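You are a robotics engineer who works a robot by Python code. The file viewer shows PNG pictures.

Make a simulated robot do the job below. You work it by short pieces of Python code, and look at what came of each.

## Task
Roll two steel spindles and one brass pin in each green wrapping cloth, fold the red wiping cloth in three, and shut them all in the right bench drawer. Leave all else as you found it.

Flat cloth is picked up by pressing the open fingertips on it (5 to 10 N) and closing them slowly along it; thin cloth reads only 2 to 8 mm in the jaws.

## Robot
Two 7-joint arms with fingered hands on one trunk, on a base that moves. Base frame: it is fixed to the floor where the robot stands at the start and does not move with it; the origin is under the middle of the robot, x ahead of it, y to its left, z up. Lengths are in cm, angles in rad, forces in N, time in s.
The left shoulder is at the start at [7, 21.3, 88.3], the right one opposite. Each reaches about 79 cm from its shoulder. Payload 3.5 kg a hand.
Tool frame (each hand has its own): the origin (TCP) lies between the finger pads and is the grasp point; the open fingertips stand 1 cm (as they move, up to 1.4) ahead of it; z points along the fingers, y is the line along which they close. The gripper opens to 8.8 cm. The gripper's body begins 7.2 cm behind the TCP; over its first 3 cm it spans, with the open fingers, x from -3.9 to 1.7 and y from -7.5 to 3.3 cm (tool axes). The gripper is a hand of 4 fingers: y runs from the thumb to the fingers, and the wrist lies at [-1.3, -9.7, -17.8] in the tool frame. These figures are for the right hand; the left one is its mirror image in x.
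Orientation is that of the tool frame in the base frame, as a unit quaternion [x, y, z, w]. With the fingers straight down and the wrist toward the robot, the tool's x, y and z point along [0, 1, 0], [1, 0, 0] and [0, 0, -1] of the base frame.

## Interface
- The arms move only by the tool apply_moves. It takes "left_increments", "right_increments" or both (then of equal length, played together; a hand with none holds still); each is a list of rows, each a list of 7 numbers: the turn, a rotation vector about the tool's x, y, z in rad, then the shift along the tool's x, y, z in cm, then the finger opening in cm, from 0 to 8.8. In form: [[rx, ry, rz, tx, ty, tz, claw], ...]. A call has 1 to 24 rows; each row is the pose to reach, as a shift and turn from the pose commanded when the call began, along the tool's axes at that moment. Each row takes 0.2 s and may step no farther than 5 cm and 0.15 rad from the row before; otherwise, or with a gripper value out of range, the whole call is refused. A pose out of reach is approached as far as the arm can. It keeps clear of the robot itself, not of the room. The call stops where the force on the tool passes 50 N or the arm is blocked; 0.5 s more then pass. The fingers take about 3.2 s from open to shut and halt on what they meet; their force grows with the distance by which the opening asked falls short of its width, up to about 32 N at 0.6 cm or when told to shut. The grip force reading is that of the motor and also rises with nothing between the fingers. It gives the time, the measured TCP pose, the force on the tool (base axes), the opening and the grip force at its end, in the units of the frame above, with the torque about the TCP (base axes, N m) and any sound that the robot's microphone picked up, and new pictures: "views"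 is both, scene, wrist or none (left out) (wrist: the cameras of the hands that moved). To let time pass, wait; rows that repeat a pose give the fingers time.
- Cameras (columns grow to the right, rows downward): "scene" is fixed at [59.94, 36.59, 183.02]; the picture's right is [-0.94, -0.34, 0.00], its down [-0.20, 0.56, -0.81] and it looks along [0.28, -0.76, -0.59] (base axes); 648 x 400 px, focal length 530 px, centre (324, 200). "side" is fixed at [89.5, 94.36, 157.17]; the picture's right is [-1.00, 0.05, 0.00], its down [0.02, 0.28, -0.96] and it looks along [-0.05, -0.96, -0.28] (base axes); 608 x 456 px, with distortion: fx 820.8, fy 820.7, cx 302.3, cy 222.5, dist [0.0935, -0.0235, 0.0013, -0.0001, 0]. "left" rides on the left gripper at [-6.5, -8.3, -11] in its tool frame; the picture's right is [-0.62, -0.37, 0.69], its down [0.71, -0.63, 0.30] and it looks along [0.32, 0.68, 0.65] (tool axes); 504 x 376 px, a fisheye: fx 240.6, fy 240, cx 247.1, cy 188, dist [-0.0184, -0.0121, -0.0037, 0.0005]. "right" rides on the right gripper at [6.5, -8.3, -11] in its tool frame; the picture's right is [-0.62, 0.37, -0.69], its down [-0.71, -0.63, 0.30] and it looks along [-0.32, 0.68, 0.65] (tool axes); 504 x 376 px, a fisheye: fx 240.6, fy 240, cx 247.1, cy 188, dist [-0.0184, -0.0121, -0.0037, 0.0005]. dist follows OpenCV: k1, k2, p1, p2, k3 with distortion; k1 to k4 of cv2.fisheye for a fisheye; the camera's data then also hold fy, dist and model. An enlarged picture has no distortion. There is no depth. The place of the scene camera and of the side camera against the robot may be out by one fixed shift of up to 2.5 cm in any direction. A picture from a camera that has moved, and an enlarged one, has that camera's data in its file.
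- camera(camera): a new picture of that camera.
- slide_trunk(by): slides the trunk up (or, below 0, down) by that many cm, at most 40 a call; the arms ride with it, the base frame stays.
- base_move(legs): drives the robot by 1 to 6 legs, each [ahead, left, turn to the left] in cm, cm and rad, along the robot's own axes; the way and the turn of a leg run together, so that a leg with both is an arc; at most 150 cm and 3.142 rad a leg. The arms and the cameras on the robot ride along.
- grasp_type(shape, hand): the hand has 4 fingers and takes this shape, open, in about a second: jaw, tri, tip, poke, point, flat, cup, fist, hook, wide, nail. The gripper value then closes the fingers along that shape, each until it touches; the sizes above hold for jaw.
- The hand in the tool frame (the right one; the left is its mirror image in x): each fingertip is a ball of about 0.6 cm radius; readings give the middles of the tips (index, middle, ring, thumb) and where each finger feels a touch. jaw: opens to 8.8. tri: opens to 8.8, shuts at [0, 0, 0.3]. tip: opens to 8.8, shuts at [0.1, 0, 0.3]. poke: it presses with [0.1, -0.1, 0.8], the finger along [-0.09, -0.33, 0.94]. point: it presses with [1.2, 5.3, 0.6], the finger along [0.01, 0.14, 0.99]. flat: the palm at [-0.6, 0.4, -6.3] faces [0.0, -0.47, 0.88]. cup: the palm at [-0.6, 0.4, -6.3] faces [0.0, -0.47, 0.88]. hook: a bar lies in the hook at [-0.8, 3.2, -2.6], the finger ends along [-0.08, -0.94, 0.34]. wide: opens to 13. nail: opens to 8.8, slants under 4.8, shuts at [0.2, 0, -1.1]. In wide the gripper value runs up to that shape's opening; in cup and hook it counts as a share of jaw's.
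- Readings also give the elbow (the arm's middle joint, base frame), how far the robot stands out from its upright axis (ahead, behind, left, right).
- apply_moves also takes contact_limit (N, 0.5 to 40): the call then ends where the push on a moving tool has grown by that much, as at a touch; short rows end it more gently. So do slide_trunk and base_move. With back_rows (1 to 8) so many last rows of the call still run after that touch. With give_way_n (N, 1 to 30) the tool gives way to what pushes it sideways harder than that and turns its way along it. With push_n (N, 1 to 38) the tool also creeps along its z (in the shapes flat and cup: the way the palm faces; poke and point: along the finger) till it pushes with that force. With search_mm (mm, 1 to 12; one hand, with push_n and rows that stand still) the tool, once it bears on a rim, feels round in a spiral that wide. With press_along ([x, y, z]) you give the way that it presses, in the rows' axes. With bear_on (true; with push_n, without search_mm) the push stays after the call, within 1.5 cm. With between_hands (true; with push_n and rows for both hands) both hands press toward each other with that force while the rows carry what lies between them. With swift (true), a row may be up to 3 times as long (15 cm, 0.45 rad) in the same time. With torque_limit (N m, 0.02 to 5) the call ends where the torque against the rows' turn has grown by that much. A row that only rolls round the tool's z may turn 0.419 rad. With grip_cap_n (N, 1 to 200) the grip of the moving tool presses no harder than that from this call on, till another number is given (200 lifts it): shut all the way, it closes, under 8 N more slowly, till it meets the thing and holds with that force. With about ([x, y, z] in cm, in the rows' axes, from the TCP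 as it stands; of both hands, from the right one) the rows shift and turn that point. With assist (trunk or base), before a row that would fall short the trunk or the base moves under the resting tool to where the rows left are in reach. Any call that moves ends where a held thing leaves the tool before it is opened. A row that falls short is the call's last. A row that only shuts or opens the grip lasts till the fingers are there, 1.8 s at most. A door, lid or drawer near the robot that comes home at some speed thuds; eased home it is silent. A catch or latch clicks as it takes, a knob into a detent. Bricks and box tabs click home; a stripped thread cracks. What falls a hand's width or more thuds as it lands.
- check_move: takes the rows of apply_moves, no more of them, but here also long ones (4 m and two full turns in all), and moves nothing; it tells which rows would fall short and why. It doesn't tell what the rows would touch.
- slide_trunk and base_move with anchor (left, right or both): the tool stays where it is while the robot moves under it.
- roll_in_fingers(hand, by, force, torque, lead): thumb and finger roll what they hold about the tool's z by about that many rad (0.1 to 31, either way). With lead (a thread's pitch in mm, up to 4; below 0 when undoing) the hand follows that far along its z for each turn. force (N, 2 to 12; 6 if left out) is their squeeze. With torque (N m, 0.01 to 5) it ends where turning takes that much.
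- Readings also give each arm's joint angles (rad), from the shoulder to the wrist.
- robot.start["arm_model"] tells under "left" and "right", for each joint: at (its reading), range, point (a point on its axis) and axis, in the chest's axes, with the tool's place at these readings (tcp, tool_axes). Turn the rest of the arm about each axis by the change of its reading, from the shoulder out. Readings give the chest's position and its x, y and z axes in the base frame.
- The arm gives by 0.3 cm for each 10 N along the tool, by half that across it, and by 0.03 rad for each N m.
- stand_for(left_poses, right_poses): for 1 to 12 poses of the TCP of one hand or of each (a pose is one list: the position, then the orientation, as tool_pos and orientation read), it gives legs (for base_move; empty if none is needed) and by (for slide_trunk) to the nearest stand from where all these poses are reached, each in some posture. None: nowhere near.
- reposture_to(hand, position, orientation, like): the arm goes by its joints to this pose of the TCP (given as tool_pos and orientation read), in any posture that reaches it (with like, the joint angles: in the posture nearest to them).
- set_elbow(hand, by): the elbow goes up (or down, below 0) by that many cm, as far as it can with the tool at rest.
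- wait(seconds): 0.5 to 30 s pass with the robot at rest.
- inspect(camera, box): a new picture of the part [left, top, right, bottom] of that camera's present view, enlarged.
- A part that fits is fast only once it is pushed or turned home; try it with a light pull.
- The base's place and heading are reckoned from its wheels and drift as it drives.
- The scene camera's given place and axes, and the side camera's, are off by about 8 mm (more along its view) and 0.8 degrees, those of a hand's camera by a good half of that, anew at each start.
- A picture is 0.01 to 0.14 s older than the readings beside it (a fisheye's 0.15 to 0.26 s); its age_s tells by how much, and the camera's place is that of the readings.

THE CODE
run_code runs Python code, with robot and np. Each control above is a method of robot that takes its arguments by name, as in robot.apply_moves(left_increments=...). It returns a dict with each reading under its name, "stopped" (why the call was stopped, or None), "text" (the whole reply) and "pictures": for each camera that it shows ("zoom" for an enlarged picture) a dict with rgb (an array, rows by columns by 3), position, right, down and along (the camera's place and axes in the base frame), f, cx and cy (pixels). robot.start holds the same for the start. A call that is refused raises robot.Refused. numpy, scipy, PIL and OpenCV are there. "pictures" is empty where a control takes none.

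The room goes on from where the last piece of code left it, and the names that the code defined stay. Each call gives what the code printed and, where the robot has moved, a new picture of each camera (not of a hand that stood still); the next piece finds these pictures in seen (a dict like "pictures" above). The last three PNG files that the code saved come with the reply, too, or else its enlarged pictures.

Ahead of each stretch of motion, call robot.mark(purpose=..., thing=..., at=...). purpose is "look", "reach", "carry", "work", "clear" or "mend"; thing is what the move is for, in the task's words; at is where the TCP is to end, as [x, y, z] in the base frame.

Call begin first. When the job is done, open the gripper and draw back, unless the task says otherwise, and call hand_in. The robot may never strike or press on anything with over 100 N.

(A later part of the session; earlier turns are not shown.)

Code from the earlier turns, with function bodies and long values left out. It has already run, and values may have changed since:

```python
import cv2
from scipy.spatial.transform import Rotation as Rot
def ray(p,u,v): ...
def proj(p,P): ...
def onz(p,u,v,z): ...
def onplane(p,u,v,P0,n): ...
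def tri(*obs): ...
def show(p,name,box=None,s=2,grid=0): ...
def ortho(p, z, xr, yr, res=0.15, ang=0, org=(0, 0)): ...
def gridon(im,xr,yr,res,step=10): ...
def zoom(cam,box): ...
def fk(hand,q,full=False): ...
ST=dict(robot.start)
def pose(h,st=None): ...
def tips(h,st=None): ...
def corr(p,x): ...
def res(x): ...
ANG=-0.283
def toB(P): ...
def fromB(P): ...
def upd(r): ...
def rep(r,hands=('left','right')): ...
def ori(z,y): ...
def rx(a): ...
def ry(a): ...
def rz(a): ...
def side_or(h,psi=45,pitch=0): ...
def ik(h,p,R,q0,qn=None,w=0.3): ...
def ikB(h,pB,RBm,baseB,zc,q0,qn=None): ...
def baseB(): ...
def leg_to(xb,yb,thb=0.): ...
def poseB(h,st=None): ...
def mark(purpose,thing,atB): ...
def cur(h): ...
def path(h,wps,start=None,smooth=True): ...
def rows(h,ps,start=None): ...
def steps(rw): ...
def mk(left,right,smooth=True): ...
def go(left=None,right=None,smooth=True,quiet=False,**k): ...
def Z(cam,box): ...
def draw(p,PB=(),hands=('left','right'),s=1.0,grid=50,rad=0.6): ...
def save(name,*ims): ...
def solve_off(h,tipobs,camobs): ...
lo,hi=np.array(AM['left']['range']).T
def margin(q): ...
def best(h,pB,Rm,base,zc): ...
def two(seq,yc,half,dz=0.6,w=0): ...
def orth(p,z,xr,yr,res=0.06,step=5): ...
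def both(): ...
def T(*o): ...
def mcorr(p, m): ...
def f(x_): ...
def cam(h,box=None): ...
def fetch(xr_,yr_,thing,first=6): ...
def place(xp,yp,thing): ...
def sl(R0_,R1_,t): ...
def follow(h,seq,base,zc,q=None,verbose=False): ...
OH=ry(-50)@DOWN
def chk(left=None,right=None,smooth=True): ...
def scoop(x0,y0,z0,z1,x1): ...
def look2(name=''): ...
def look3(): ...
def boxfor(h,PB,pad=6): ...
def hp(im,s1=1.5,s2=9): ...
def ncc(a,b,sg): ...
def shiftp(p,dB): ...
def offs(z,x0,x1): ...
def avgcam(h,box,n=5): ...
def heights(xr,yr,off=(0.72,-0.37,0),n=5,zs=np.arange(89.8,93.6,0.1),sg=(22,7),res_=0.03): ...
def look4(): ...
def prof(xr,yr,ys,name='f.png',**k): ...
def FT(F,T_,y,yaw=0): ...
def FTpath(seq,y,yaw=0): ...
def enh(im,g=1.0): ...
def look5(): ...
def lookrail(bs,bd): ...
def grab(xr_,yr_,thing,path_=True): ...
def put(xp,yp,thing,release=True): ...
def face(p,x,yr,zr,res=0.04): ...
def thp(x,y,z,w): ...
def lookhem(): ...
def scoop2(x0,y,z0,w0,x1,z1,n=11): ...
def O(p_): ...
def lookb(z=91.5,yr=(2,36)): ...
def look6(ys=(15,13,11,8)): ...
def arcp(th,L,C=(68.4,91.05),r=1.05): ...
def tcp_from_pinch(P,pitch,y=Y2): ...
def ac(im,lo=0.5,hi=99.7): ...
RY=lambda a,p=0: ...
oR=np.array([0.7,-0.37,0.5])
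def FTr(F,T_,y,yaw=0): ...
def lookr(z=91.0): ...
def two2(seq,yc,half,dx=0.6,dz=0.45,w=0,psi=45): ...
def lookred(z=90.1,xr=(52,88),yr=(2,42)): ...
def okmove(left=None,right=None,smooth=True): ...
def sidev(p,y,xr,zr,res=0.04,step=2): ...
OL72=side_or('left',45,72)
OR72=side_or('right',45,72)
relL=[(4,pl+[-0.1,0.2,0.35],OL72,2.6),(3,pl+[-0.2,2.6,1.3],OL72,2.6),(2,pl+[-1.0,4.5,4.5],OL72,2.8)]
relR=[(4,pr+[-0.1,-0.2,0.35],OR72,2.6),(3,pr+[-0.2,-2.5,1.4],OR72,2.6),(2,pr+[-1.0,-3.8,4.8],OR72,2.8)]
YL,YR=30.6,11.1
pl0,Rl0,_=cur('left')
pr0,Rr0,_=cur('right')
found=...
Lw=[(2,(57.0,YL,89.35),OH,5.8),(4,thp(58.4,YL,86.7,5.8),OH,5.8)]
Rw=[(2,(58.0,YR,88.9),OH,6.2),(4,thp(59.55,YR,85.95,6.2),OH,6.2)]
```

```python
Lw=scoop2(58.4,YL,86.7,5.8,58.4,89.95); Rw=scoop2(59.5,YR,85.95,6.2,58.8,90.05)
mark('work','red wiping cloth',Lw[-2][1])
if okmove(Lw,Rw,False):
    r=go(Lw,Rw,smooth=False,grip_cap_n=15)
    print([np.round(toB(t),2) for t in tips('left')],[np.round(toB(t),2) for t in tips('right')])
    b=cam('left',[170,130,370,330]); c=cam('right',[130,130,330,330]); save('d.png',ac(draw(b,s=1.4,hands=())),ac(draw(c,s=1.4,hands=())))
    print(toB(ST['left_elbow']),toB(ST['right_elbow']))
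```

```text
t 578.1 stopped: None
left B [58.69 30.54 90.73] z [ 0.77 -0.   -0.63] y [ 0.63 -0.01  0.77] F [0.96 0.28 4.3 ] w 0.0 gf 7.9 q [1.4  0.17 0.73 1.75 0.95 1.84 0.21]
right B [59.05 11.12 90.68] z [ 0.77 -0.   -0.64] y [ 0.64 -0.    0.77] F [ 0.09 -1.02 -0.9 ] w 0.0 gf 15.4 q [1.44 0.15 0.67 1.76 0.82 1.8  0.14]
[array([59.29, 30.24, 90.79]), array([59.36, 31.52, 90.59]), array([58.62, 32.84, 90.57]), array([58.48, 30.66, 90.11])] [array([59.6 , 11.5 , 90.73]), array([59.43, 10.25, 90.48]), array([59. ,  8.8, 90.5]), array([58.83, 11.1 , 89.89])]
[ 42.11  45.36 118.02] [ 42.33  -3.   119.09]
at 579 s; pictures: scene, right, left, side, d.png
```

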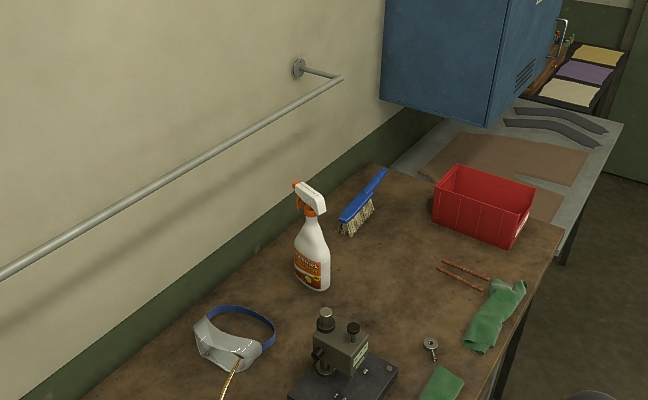

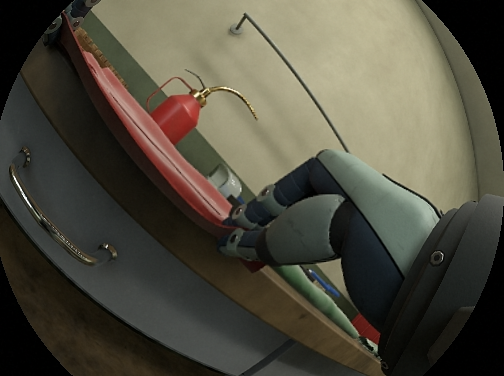

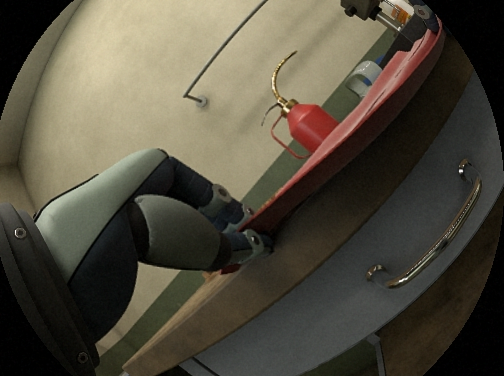

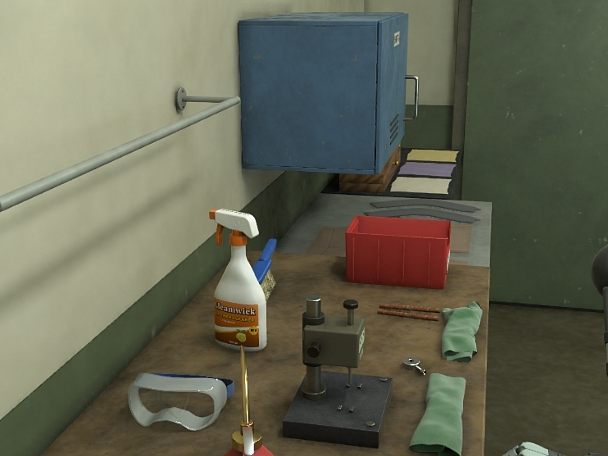

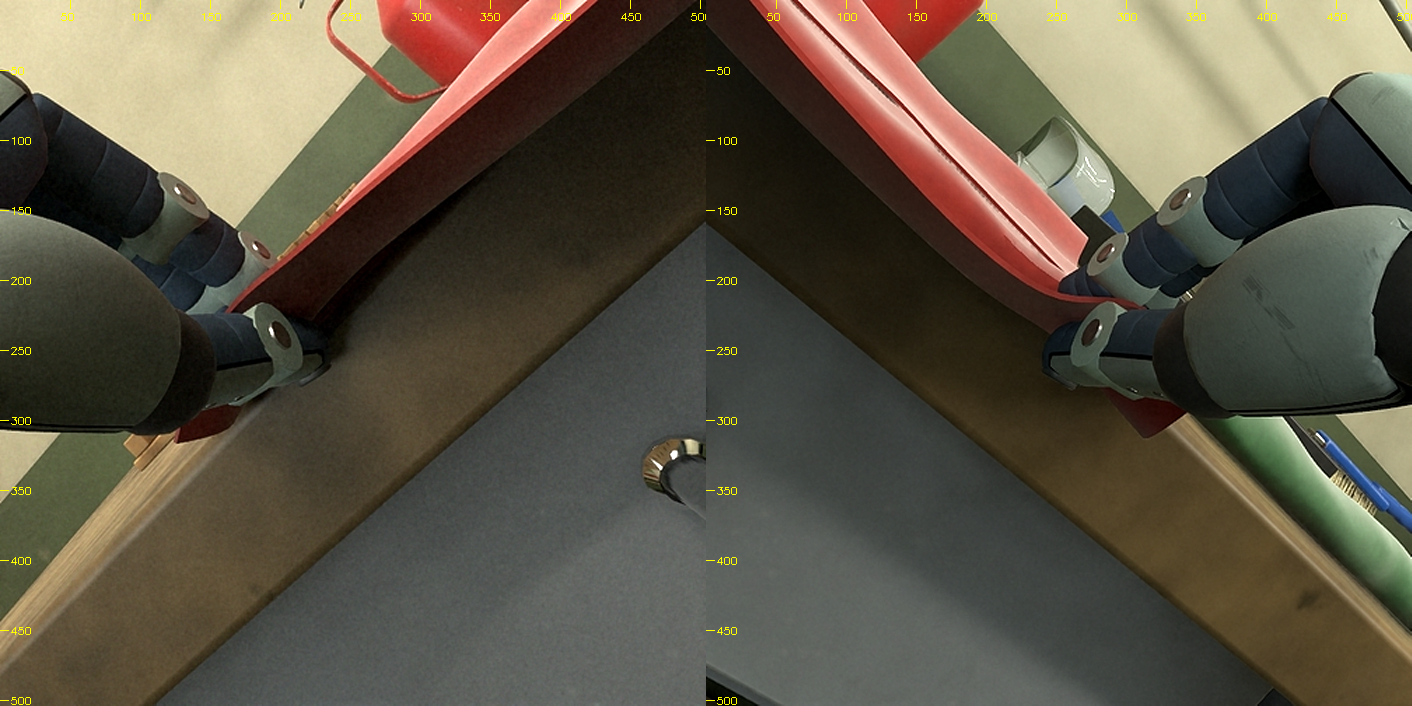

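```python
def pair(seq,yl=YL,yr=YR,dx=0.5,dz=0.2,w=0):
    L=[(n,(x_,yl,z_),O(pt),w) for n,x_,z_,pt in seq]; R_=[(n,(x_+dx,yr,z_+dz),O(pt),w) for n,x_,z_,pt in seq]; return L,R_
L_,R_=pair([(2,59.0,92.4,-44),(3,60.6,95.2,-29),(3,62.6,96.9,-12)],YL,YR+0.1,dx=0.4,dz=0.1)
if okmove(L_,R_):
    mark('work','red wiping cloth',(73,YL,92.7))
    r=go(L_,R_)
    print(toB(ST['left_elbow']),toB(ST['right_elbow']))
    b,c=lookred(90.5)
```

```text
t 580.7 stopped: None
left B [62.69 30.64 96.65] z [ 0.2   0.   -0.98] y [0.98 0.   0.2 ] F [0.6  0.07 0.1 ] w 0.0 gf 14.8 q [ 1.99  0.21  0.7   1.85  0.71  0.64 -0.03]
right B [63.01 11.18 96.94] z [ 0.21 -0.   -0.98] y [0.98 0.   0.21] F [-0.36 -1.25 -0.6 ] w 0.0 gf 15.5 q [ 1.99  0.22  0.71  1.84  0.7   0.65 -0.05]
[ 41.15  46.54 134.98] [ 40.92  -4.98 134.9 ]
at 581 s; pictures: scene, right, left, side, d.png, e.png
```

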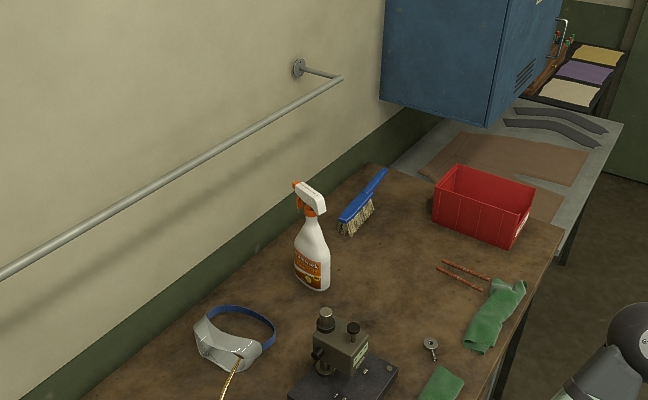

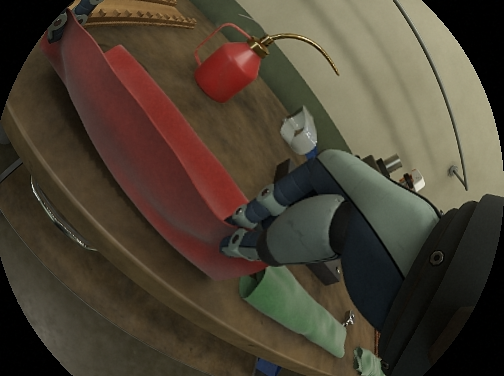

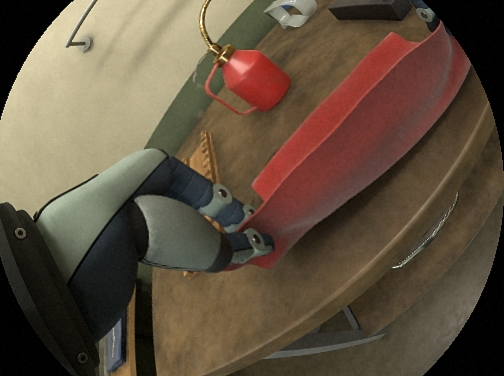

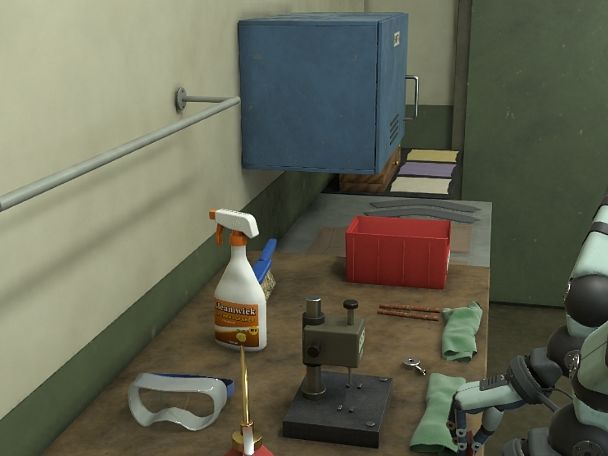

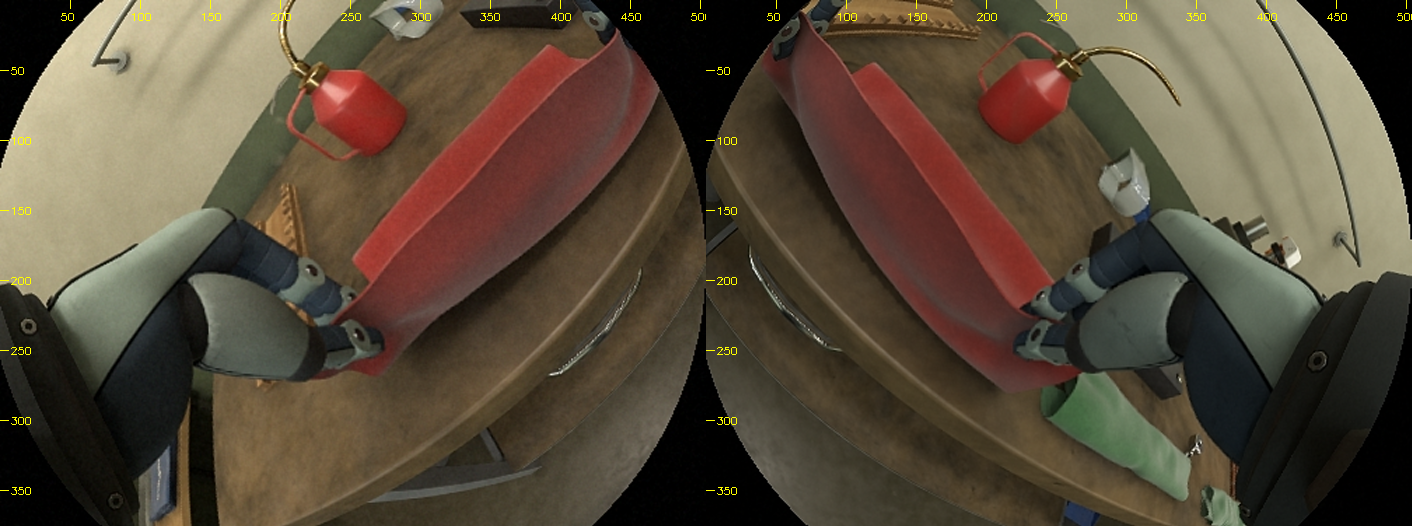

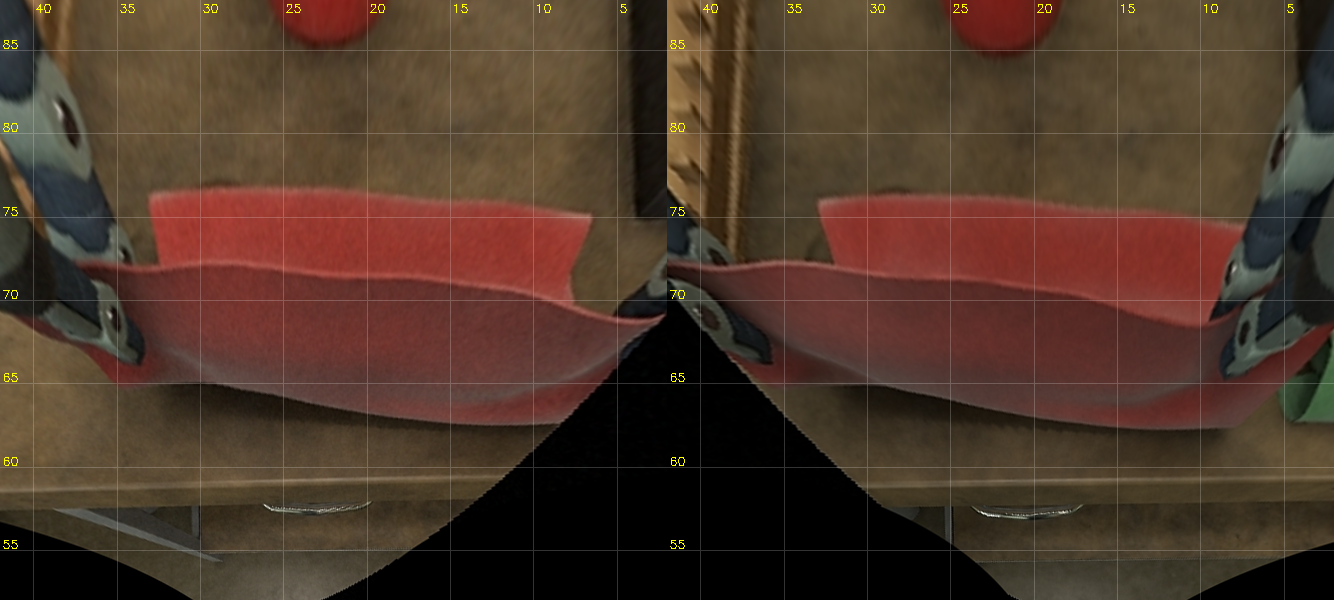

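```python
bb=baseB()
r=upd(robot.base_move(legs=[[7.2,0,0]])); rep(r); print(baseB())
L_,R_=pair([(2,71.2,95.5,2),(2,72.2,94.0,14),(2,72.8,92.8,22)],YL,YR+0.1,dx=0.6,dz=0.4)
if okmove(L_,R_):
    r=go(L_,R_)
    b,c=lookred(91.0)
```

```text
t 582.6 stopped: None
left B [69.83 30.57 96.66] z [ 0.2   0.   -0.98] y [0.98 0.   0.2 ] F [0.46 0.55 0.2 ] w 0.0 gf 15.0 q [ 1.99  0.21  0.7   1.85  0.71  0.64 -0.03]
right B [70.18 11.13 96.99] z [ 0.21  0.   -0.98] y [ 0.98 -0.    0.21] F [ 0.39 -1.34 -1.  ] w 0.0 gf 14.9 q [ 1.99  0.22  0.71  1.85  0.7   0.65 -0.05]
[13.64 21.12 -0.  ]
t 584.5 stopped: None
left B [72.85 30.6  92.83] z [-0.37  0.   -0.93] y [ 0.93  0.   -0.37] F [ 0.3  0.4 -0.1] w 0.0 gf 15.4 q [ 1.82  0.06  0.68  1.11  0.73 -0.33 -0.35]
right B [73.41 11.2  93.2 ] z [-0.37 -0.   -0.93] y [ 0.93 -0.   -0.37] F [ 0.16 -1.62 -1.2 ] w 0.0 gf 14.7 q [ 1.81  0.04  0.68  1.06  0.74 -0.36 -0.38]
at 585 s; pictures: scene, right, left, side, d.png, e.png
```

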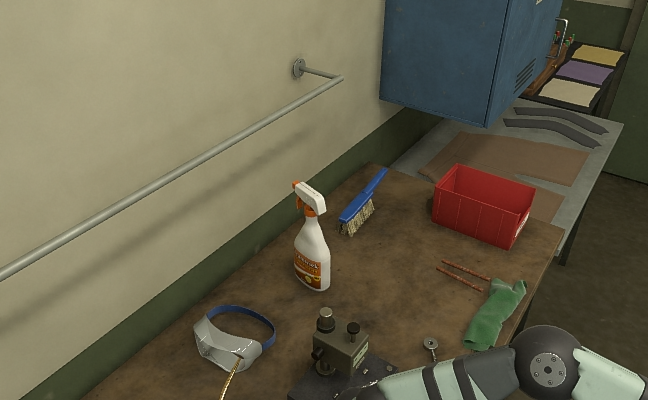

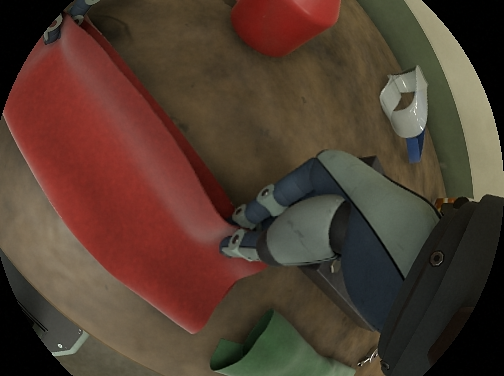

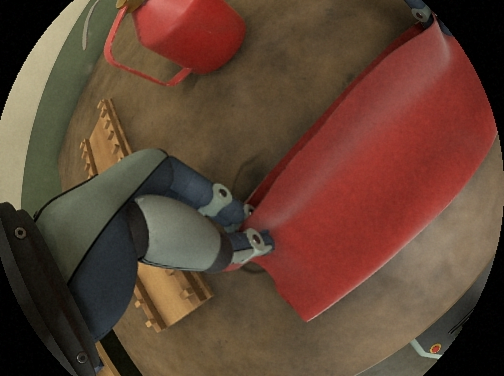

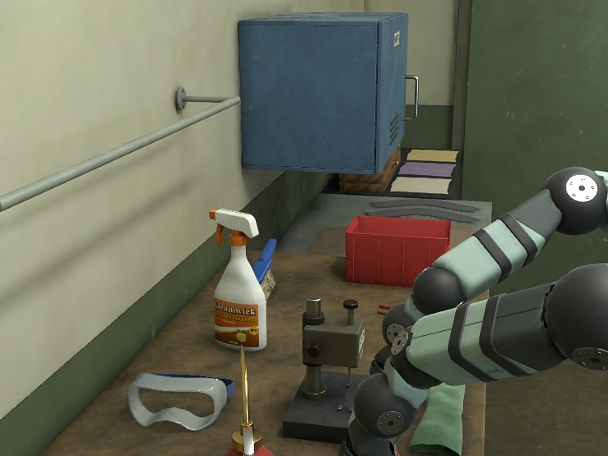

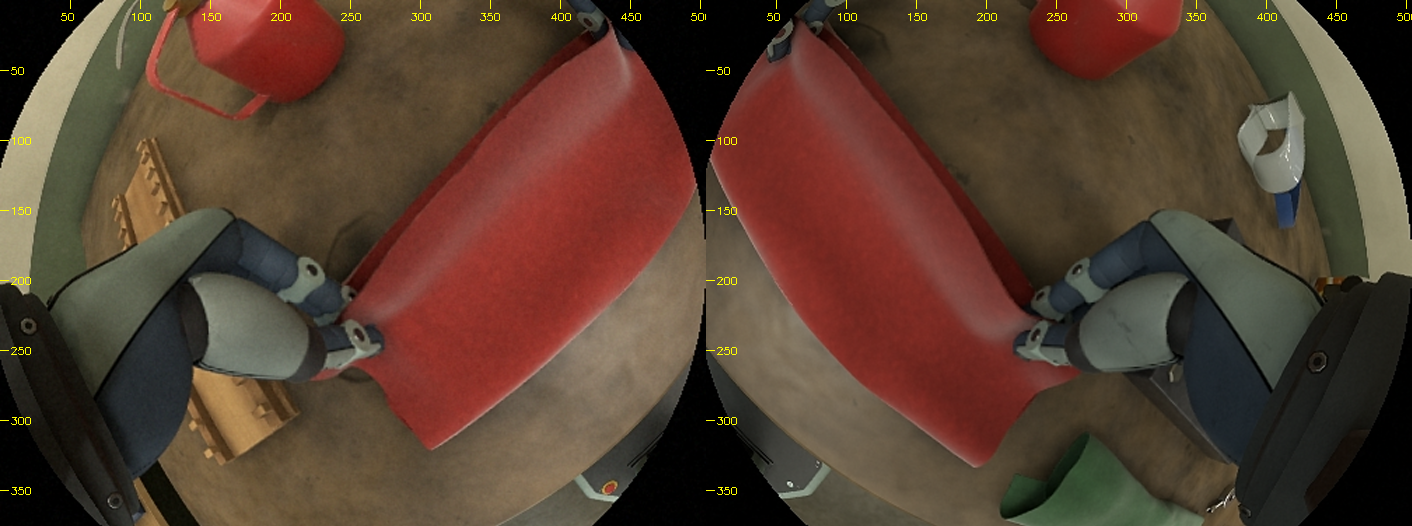

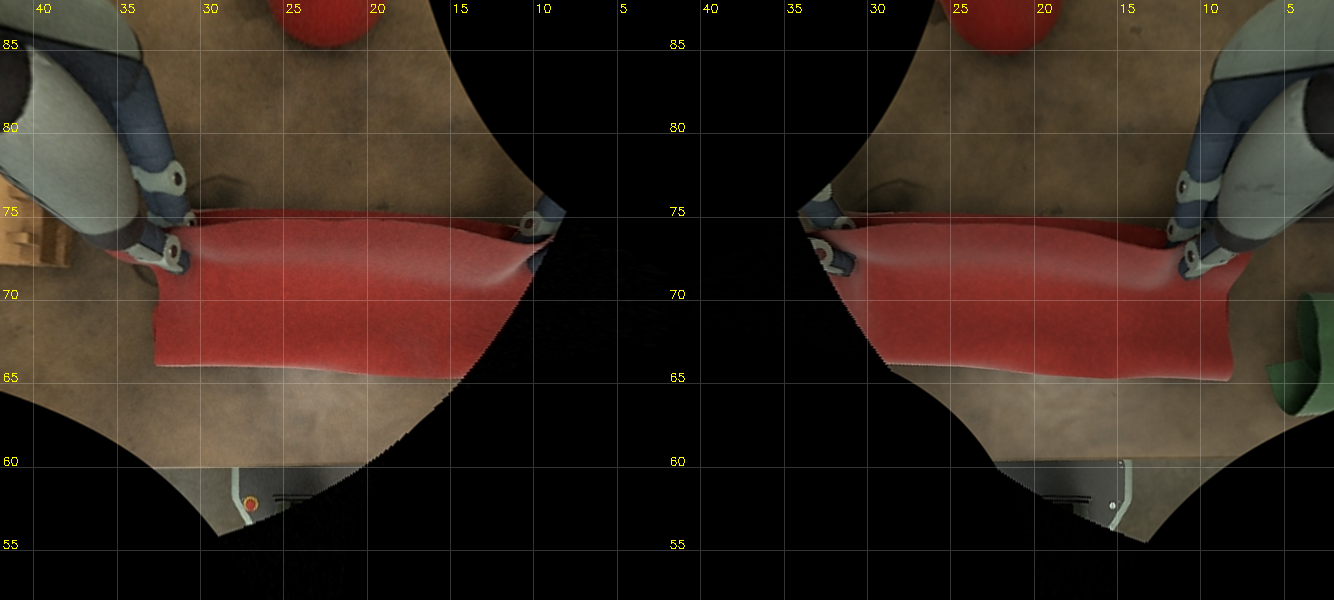

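```python
seq=[(0,(73.3,92.35),(72.15,92.8)),(5,(76.5,92.6),(72.3,92.7)),(2,(77.9,92.9),(73.5,92.7))]
wl=FTpath(seq,YL); wr=[(n,p+[0.6,YR+0.1-YL,0.4],R,w) for n,p,R,w in wl]
wl+=[(2,(75.6,YL+0.3,96.0),O(-3),3.4),(6,(66.0,33.0,104.0),O(-10),3.4)]
wr+=[(2,(76.2,YR-0.2,96.4),O(-3),3.4),(6,(66.0,5.0,104.0),O(-10),3.4)]
if okmove(wl,wr,False):
    mark('clear','red wiping cloth',wl[-1][1])
    r=go(wl,wr,smooth=False)
    b,c=lookred(91.0)
```

```text
Traceback (most recent call last):
  File "code223", line 7, in <module>
    r=go(wl,wr,smooth=False)
  File "code15", line 36, in go
    kw=mk(left,right,smooth); r=upd(robot.apply_moves(**kw,**k))
                                    ~~~~~~~~~~~~~~~~~^^^^^^^^^^
Refused: row 1 steps farther than a row can; nothing moved
at 585 s; pictures: scene, side
```

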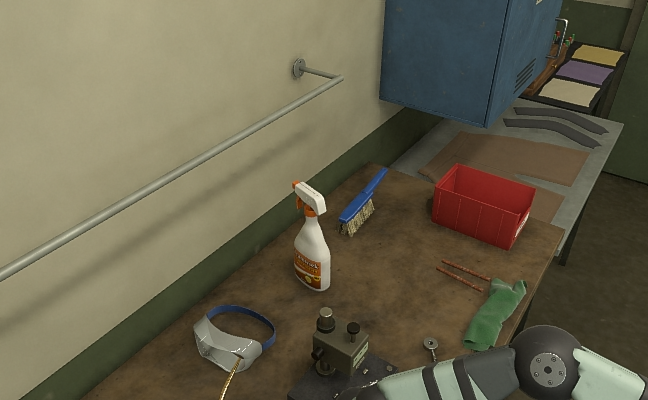

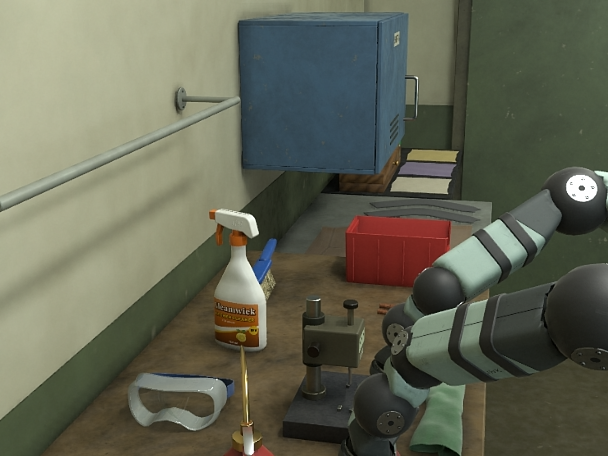

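```python
def byT(T_,pt,w,y):
    R=O(pt); return np.array([T_[0],y,T_[1]])+(w/2+0.62)*R[:,1]-0.25*R[:,2],R,w
wl=[(1,)+byT(T_,pt,w,YL) for T_,pt,w in[((72.2,92.8),18,0.6),((72.25,92.8),13,1.2),((72.3,92.75),8,1.8),((72.3,92.7),4,2.4),((72.4,92.7),1,3.0),((73.0,92.7),-1,3.3),((73.6,92.8),-2,3.3)]]
wr=[(n,p+[0.6,YR+0.1-YL,0.4],R,w) for n,p,R,w in wl]
wl+=[(2,(75.6,YL+0.3,96.0),O(-3),3.4),(6,(66.0,33.0,104.0),O(-10),3.4)]
wr+=[(2,(76.2,YR-0.2,96.4),O(-3),3.4),(6,(66.0,5.0,104.0),O(-10),3.4)]
print(steps(mk(wl,wr,False)['left_increments']))
if okmove(wl,wr,False):
    mark('clear','red wiping cloth',wl[-1][1])
    r=go(wl,wr,smooth=False)
    b,c=lookred(91.0)
```

```text
(np.float64(2.11), np.float64(0.087))
t 588.9 stopped: None
left B [ 65.93  33.06 104.07] z [ 0.17 -0.   -0.99] y [ 0.99 -0.    0.17] F [0.27 0.5  0.4 ] w 3.09 gf 0.1 q [2.25 0.34 0.73 2.1  0.81 0.53 0.04]
right B [ 65.93   5.   104.06] z [ 0.17  0.01 -0.99] y [0.99 0.   0.17] F [-0.13 -1.7  -0.3 ] w 3.54 gf 0.0 q [ 2.28  0.47  0.66  2.13  0.72  0.54 -0.12]
at 589 s; pictures: scene, right, left, side, d.png, e.png
```

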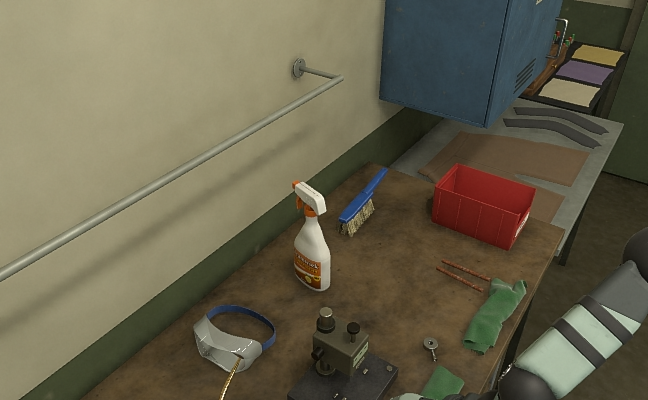

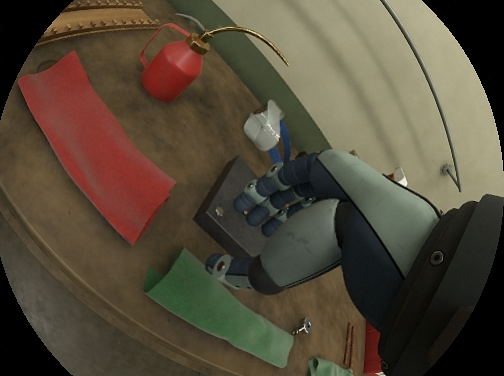

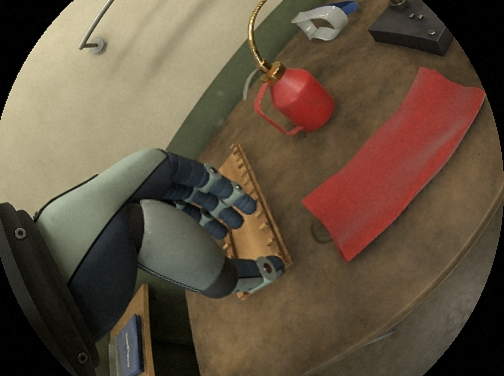

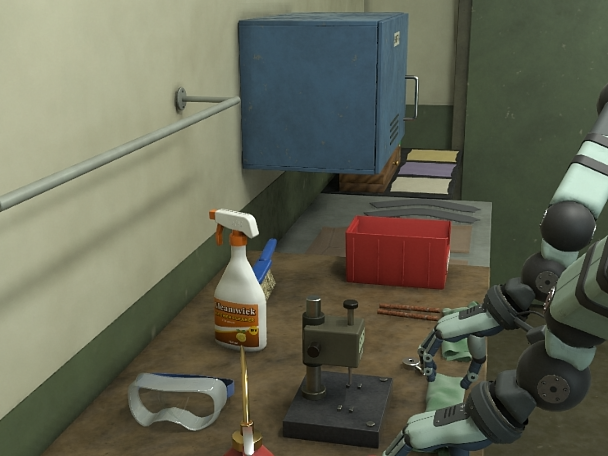

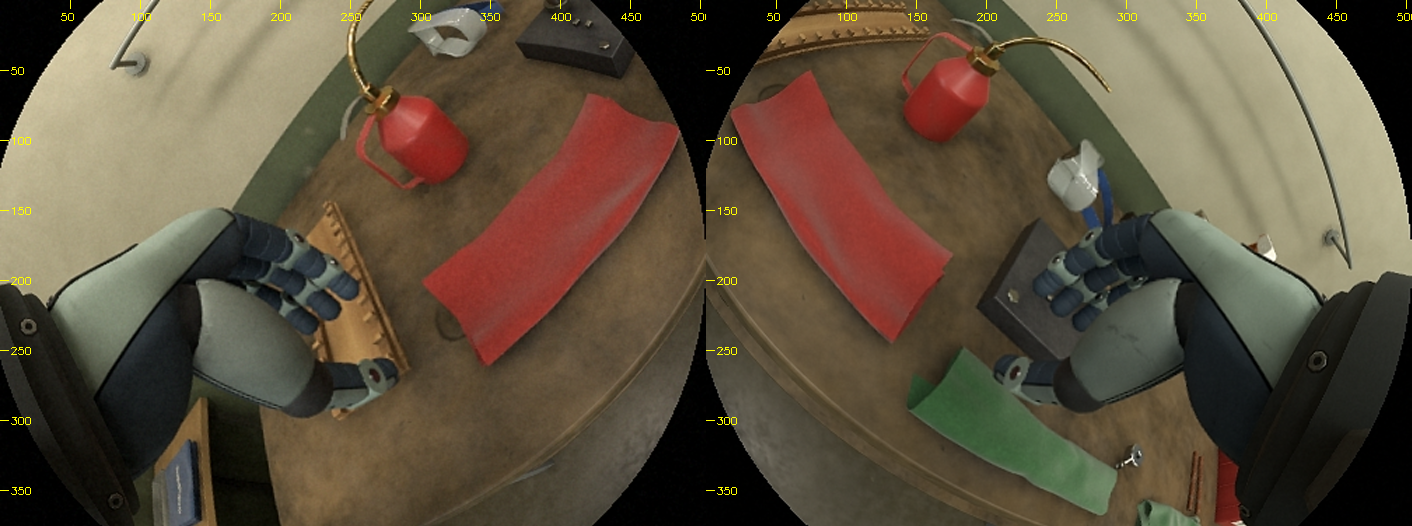

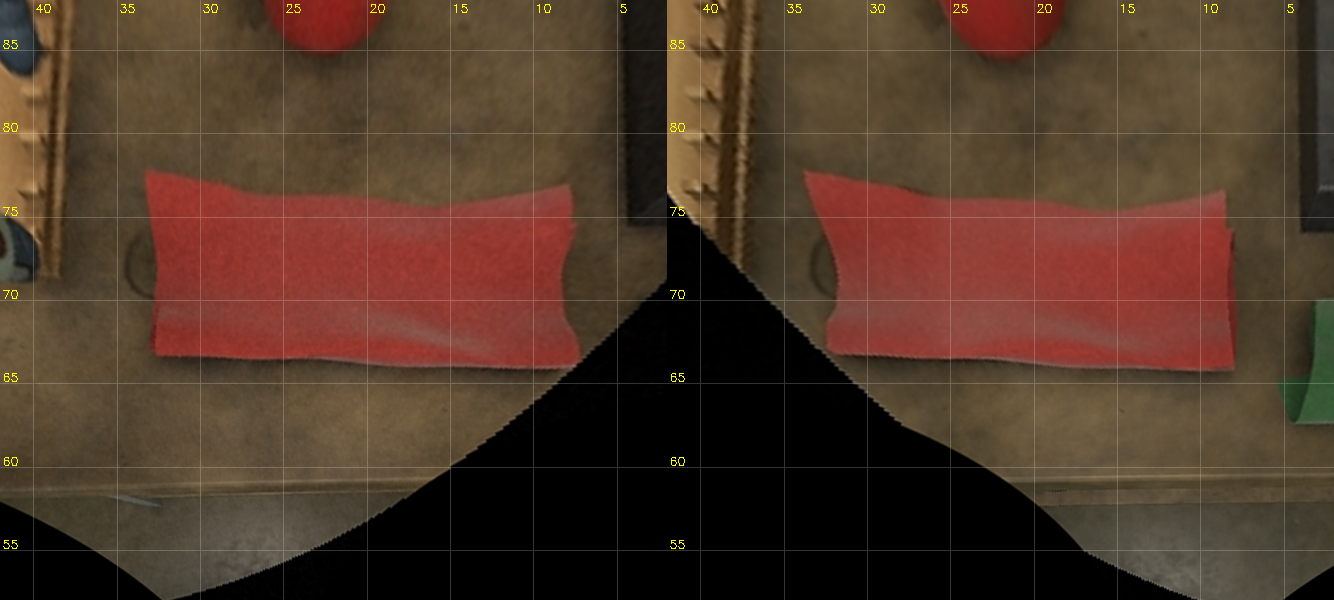

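```python
def mg(h,p,R,base,zc):
    s_,q,e=best(h,p,R,base,zc); return (round(float(margin(q)),2) if e<0.3 else -round(float(e),1)),q
for zc in(125.2,115,105):
  for bx in(6,12,18):
    out=[]
    for pt in(-55,-70,-85):
        out.append([mg('right',(x_,-43,80),O(pt),(bx,-28),zc)[0] for x_ in(62,50,42)])
    print(zc,bx,out)
print(ST['left_elbow'],{k:v for k,v in ST.items() if 'stand' in k or 'out' in k})
```

```text
125.2 6 [[0.35, 0.02, -2.9], [0.29, -3.1, -6.7], [-1.3, 0.02, -3.6]]
125.2 12 [[0.2, -2.3, -4.6], [0.06, -6.1, -8.1], [0.13, -2.6, -6.5]]
125.2 18 [[0.02, -4.1, -6.1], [-3.1, -7.7, -9.5], [0.02, -5.6, -9.0]]
115 6 [[0.29, -1.2, -3.4], [0.07, -3.7, -5.8], [-1.6, -6.8, -8.4]]
115 12 [[0.09, -2.9, -5.0], [-1.9, -5.3, -7.3], [-5.4, -8.0, -9.8]]
115 18 [[-1.2, -4.4, -6.6], [-3.7, -6.8, -8.9], [-6.8, -9.3, -11.2]]
105 6 [[0.3, -1.0, -4.4], [0.02, -3.3, -5.7], [-2.5, -5.7, -7.7]]
105 12 [[0.09, -3.0, -8.6], [-1.8, -4.9, -9.6], [-4.3, -7.2, -11.0]]
105 18 [[-1.0, -7.2, -12.6], [-3.3, -8.3, -13.5], [-5.7, -9.7, -14.7]]
[56.49, 35.7, 141.28] {'stands out': [57.0, 26.0, 36.0, 40.0], "left joints allow a turn about the tool's z of": [3.491, -2.094], "right joints allow a turn about the tool's z of": [4.014, -3.491], 'left hand out of reach, approached as far as the arm can': 'row 1 (row 1: joint 4 at its end (1 is at the shoulder); short by 1.2 cm and 0.0 rad)'}
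at 589 s; pictures: none, as the robot has not moved
```

```python
rng=np.random.default_rng(0)
def sols(h,p,R,base,zc,n=14):
    out=[]
    for k in range(n):
        q0=lo+(hi-lo)*rng.uniform(0.15,0.85,7)
        q,e,J=ikB(h,p,R,base,zc,q0,(lo+hi)/2)
        if e<0.2 and not any(np.abs(q-o).max()<0.4 for o in out): out.append(q)
    return sorted(out,key=lambda q:-margin(q))
for zc in(125.2,110):
  for bx in(-8,0,6):
    for x_ in(62,40):
        S=sols('right',(x_,-43,80),O(-62),(bx,-26),zc)
        print(zc,bx,x_,[(round(float(margin(q)),2),np.round(q,1).tolist()) for q in S[:2]])
def poseW(pB,RB):
    c_,s_=np.cos(ANG),np.sin(ANG); M=np.array([[c_,-s_,0],[s_,c_,0],[0,0,1]]); return [float(v) for v in list(fromB(pB))+list(Rot.from_matrix(M@RB).as_quat())]
print(robot.stand_for(right_poses=[poseW((62,-43,80),O(-62)),poseW((38,-43,80),O(-62))])['text'])
print(robot.stand_for(right_poses=[poseW((62,-43,80),O(-62)),poseW((38,-43,80),O(-25)),poseW((67,-42,91),O(0)),poseW((48,-60,80),O(0))])['text'])
```

```text
125.2 -8 62 []
125.2 -8 40 [(0.05, [1.1, -0.0, 0.1, 1.3, 0.1, 2.0, 0.0]), (0.02, [0.3, 0.3, 1.6, 0.9, -1.4, 0.0, -2.2])]
125.2 0 62 [(0.37, [1.0, -0.0, 0.0, 0.7, -0.1, 1.4, -0.1]), (0.02, [0.5, -0.0, 2.5, 0.3, -0.8, -0.7, -2.4])]
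125.2 0 40 [(0.02, [0.0, 0.4, 1.8, 1.2, -1.4, -0.2, -2.4]), (0.02, [-0.3, -0.4, -2.5, 1.4, 0.9, -0.6, 2.6])]
125.2 6 62 [(0.32, [1.1, -0.0, 0.0, 1.0, 0.0, 1.7, -0.1])]
125.2 6 40 []
110 -8 62 [(0.41, [1.5, 0.0, 0.1, 1.1, -0.1, 1.3, -0.2])]
110 -8 40 [(0.02, [0.4, 0.7, 1.6, 1.9, -1.4, 0.2, -2.7])]
110 0 62 [(0.36, [1.6, -0.0, 0.1, 1.5, 0.1, 1.6, -0.0]), (0.02, [1.1, 0.5, 0.9, 1.3, -1.4, 0.8, -2.0])]
110 0 40 [(0.02, [0.1, 0.7, 1.7, 2.1, -1.4, -0.0, -2.9])]
110 6 62 [(0.16, [1.6, 0.0, 0.2, 1.8, 0.2, 1.9, 0.0]), (0.02, [0.7, 0.6, 1.3, 1.6, -1.4, 0.5, -2.4])]
110 6 40 [(0.02, [-0.2, 0.7, 1.8, 2.2, -1.4, -0.2, -3.0])]
legs: [[7.5, -7.5, 0.0]]
by: -20.0
legs: [[0.0, -22.5, 0.0]]
by: -10.0
at 589 s; pictures: scene, side
```

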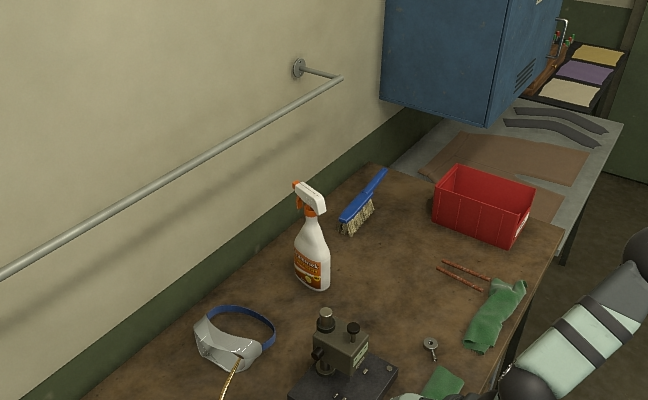

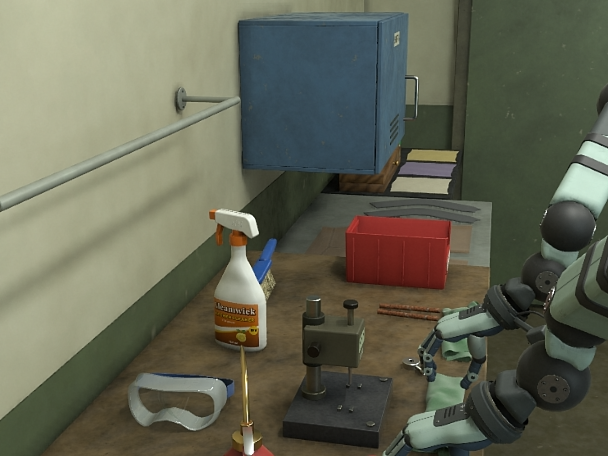

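```python
q00=np.array([1.1,0,0,1.0,0,1.7,0])
for by in(-22,-30):
 for bx in(0,4):
  print('base',bx,by)
  for x_ in(62,56,50,44,38,33):
    row=[]
    for pt in(-65,-50,-35,-20,-5,10):
        q,e,J=ikB('right',(x_,-43,80),O(pt),(bx,by),125.2,q00,np.array([1.3,0.3,0.3,1.4,0.2,1.0,0]))
        row.append(round(float(margin(q)),2) if e<0.3 else -round(float(e),1))
    print('  ',x_,row)
```

```text
base 0 -22
   62 [0.41, 0.4, 0.43, 0.52, 0.57, 0.53]
   56 [0.3, 0.4, 0.39, 0.5, 0.61, 0.61]
   50 [0.08, 0.26, 0.39, 0.42, 0.63, 0.67]
   44 [-2.1, 0.07, 0.33, 0.35, 0.59, 0.68]
   38 [-4.5, -1.5, 0.13, 0.41, 0.43, 0.48]
   33 [-6.0, -2.9, -0.4, 0.27, 0.29, 0.35]
base 4 -22
   62 [0.38, 0.4, 0.4, 0.51, 0.6, 0.59]
   56 [0.15, 0.33, 0.38, 0.45, 0.63, 0.65]
   50 [-1.1, 0.13, 0.39, 0.36, 0.61, 0.7]
   44 [-3.8, -0.8, 0.19, 0.38, 0.48, 0.54]
   38 [-5.7, -2.7, 0.02, 0.31, 0.29, 0.37]
   33 [-7.0, -4.0, -1.5, 0.13, 0.26, 0.26]
base 0 -30
   62 [0.29, 0.32, 0.37, 0.43, 0.44, 0.38]
   56 [0.3, 0.34, 0.39, 0.46, 0.5, 0.48]
   50 [0.1, 0.27, 0.42, 0.5, 0.54, 0.54]
   44 [-1.9, 0.08, 0.32, 0.55, 0.59, 0.57]
   38 [-4.4, -1.4, 0.13, 0.43, 0.48, 0.52]
   33 [-5.9, -2.9, -0.4, 0.26, 0.36, 0.39]
base 4 -30
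   62 [0.29, 0.33, 0.38, 0.45, 0.48, 0.45]
   56 [0.17, 0.33, 0.41, 0.48, 0.53, 0.52]
   50 [-0.9, 0.14, 0.39, 0.53, 0.57, 0.56]
   44 [-3.7, -0.7, 0.19, 0.5, 0.52, 0.57]
   38 [-5.6, -2.6, 0.02, 0.3, 0.38, 0.42]
   33 [-7.0, -4.0, -1.4, 0.13, 0.29, 0.31]
at 589 s; pictures: none, as the robot has not moved
```

```python
mark('reach','right bench drawer',(61.5,-43,80))
r=upd(robot.base_move(legs=[leg_to(2.5,-28.5)])); rep(r); print(baseB())
c0=cam('right'); b0=cam('left')
p0,R0,_=cur('right')
wr=[(6,(53.0,-44.0,93.5),O(-35),3.2),(6,(52.5,-43.5,84.0),O(-58),3.0)]
if okmove(None,wr):
    r=go(None,wr)
c=cam('right'); save('d.png',draw(b0,s=1.4,hands=()),draw(c,s=1.4,hands=())); save('e.png',draw(c0,s=1.4,hands=()),face(c,63,(-60,-25),(70,92),0.045))
```

```text
t 592.4 stopped: None
left B [ 55.23 -15.29 104.1 ] z [ 0.17  0.   -0.99] y [ 0.99 -0.    0.17] F [ 0.92  0.06 -0.2 ] w 3.09 gf 0.1 q [2.25 0.34 0.73 2.1  0.81 0.53 0.04]
right B [ 55.37 -43.35 104.01] z [ 0.17  0.   -0.99] y [0.99 0.01 0.17] F [-0.1 -1.8 -0.7] w 3.54 gf 0.0 q [ 2.28  0.46  0.66  2.13  0.73  0.55 -0.11]
[  2.99 -27.49   0.  ]
t 595.9 stopped: None
right B [ 52.62 -43.49  84.  ] z [ 0.85  0.   -0.53] y [ 0.53 -0.    0.85] F [-0.17 -1.2  -0.7 ] w 3.09 gf 0.1 q [1.28 0.02 0.21 1.57 0.26 1.95 0.06]
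at 596 s; pictures: scene, right, left, side, d.png, e.png
```

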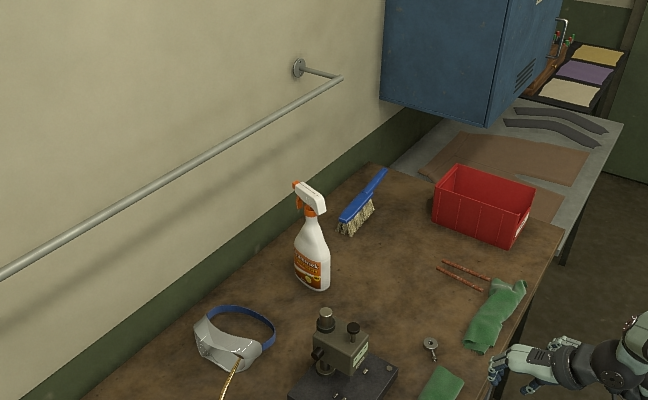

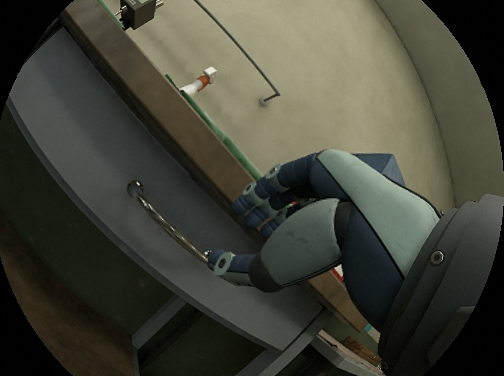

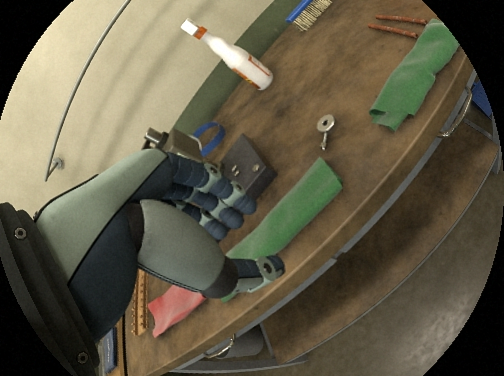

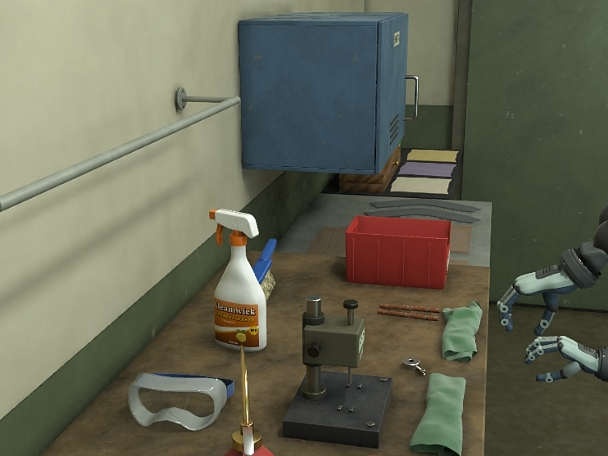

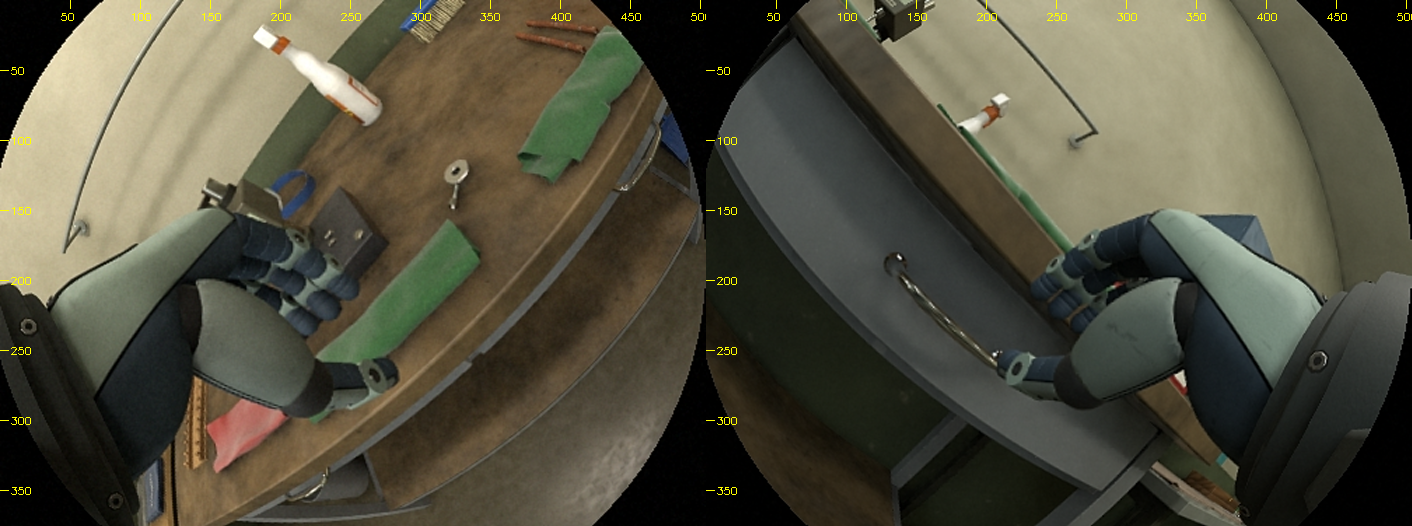

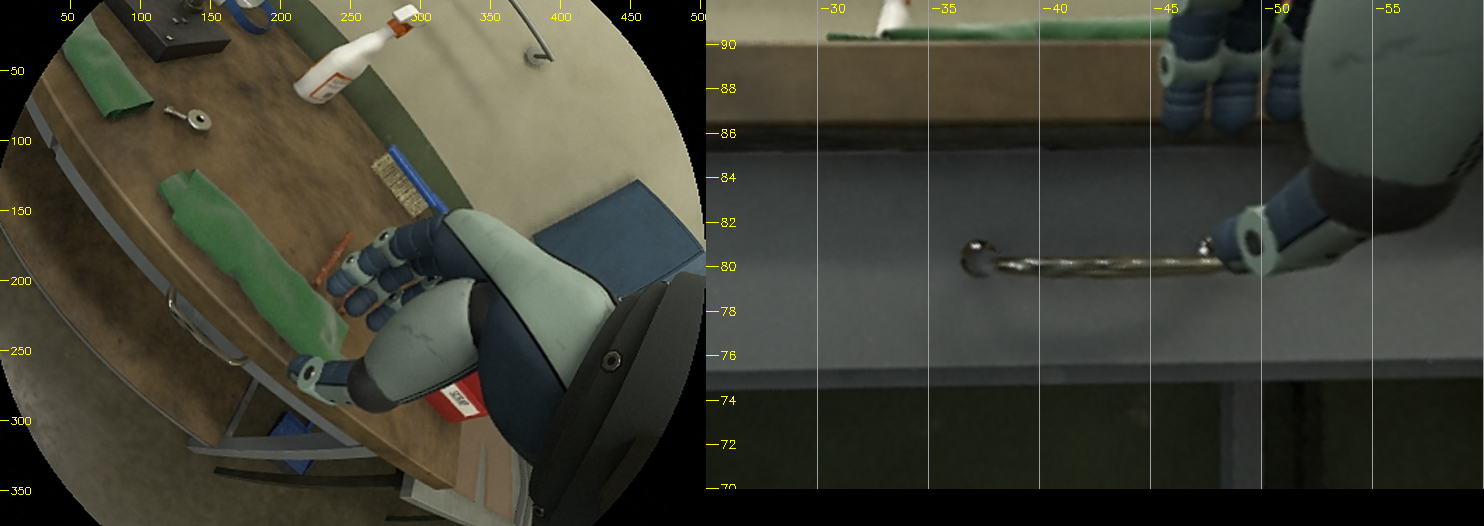

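```python
cz=cam('right',[110,160,240,290]); bz=cam('left',[425,75,490,150])
crop=c0['rgb'][195:275,105:190]; big=cv2.resize(crop,None,fx=8,fy=8,interpolation=cv2.INTER_CUBIC)
save('d.png',ac(big),ac(draw(cz,s=1.3,hands=()))); save('e.png',ac(draw(bz,s=1.3,hands=())),ac(orth(c0,80.1,(56,70),(-56,-30),0.04,2)))
print(toB(c0['position']),toB(cz['position']))
```

```text
[ 45.21 -36.98 113.39] [ 38.86 -37.05  82.78]
at 596 s; pictures: d.png, e.png
```

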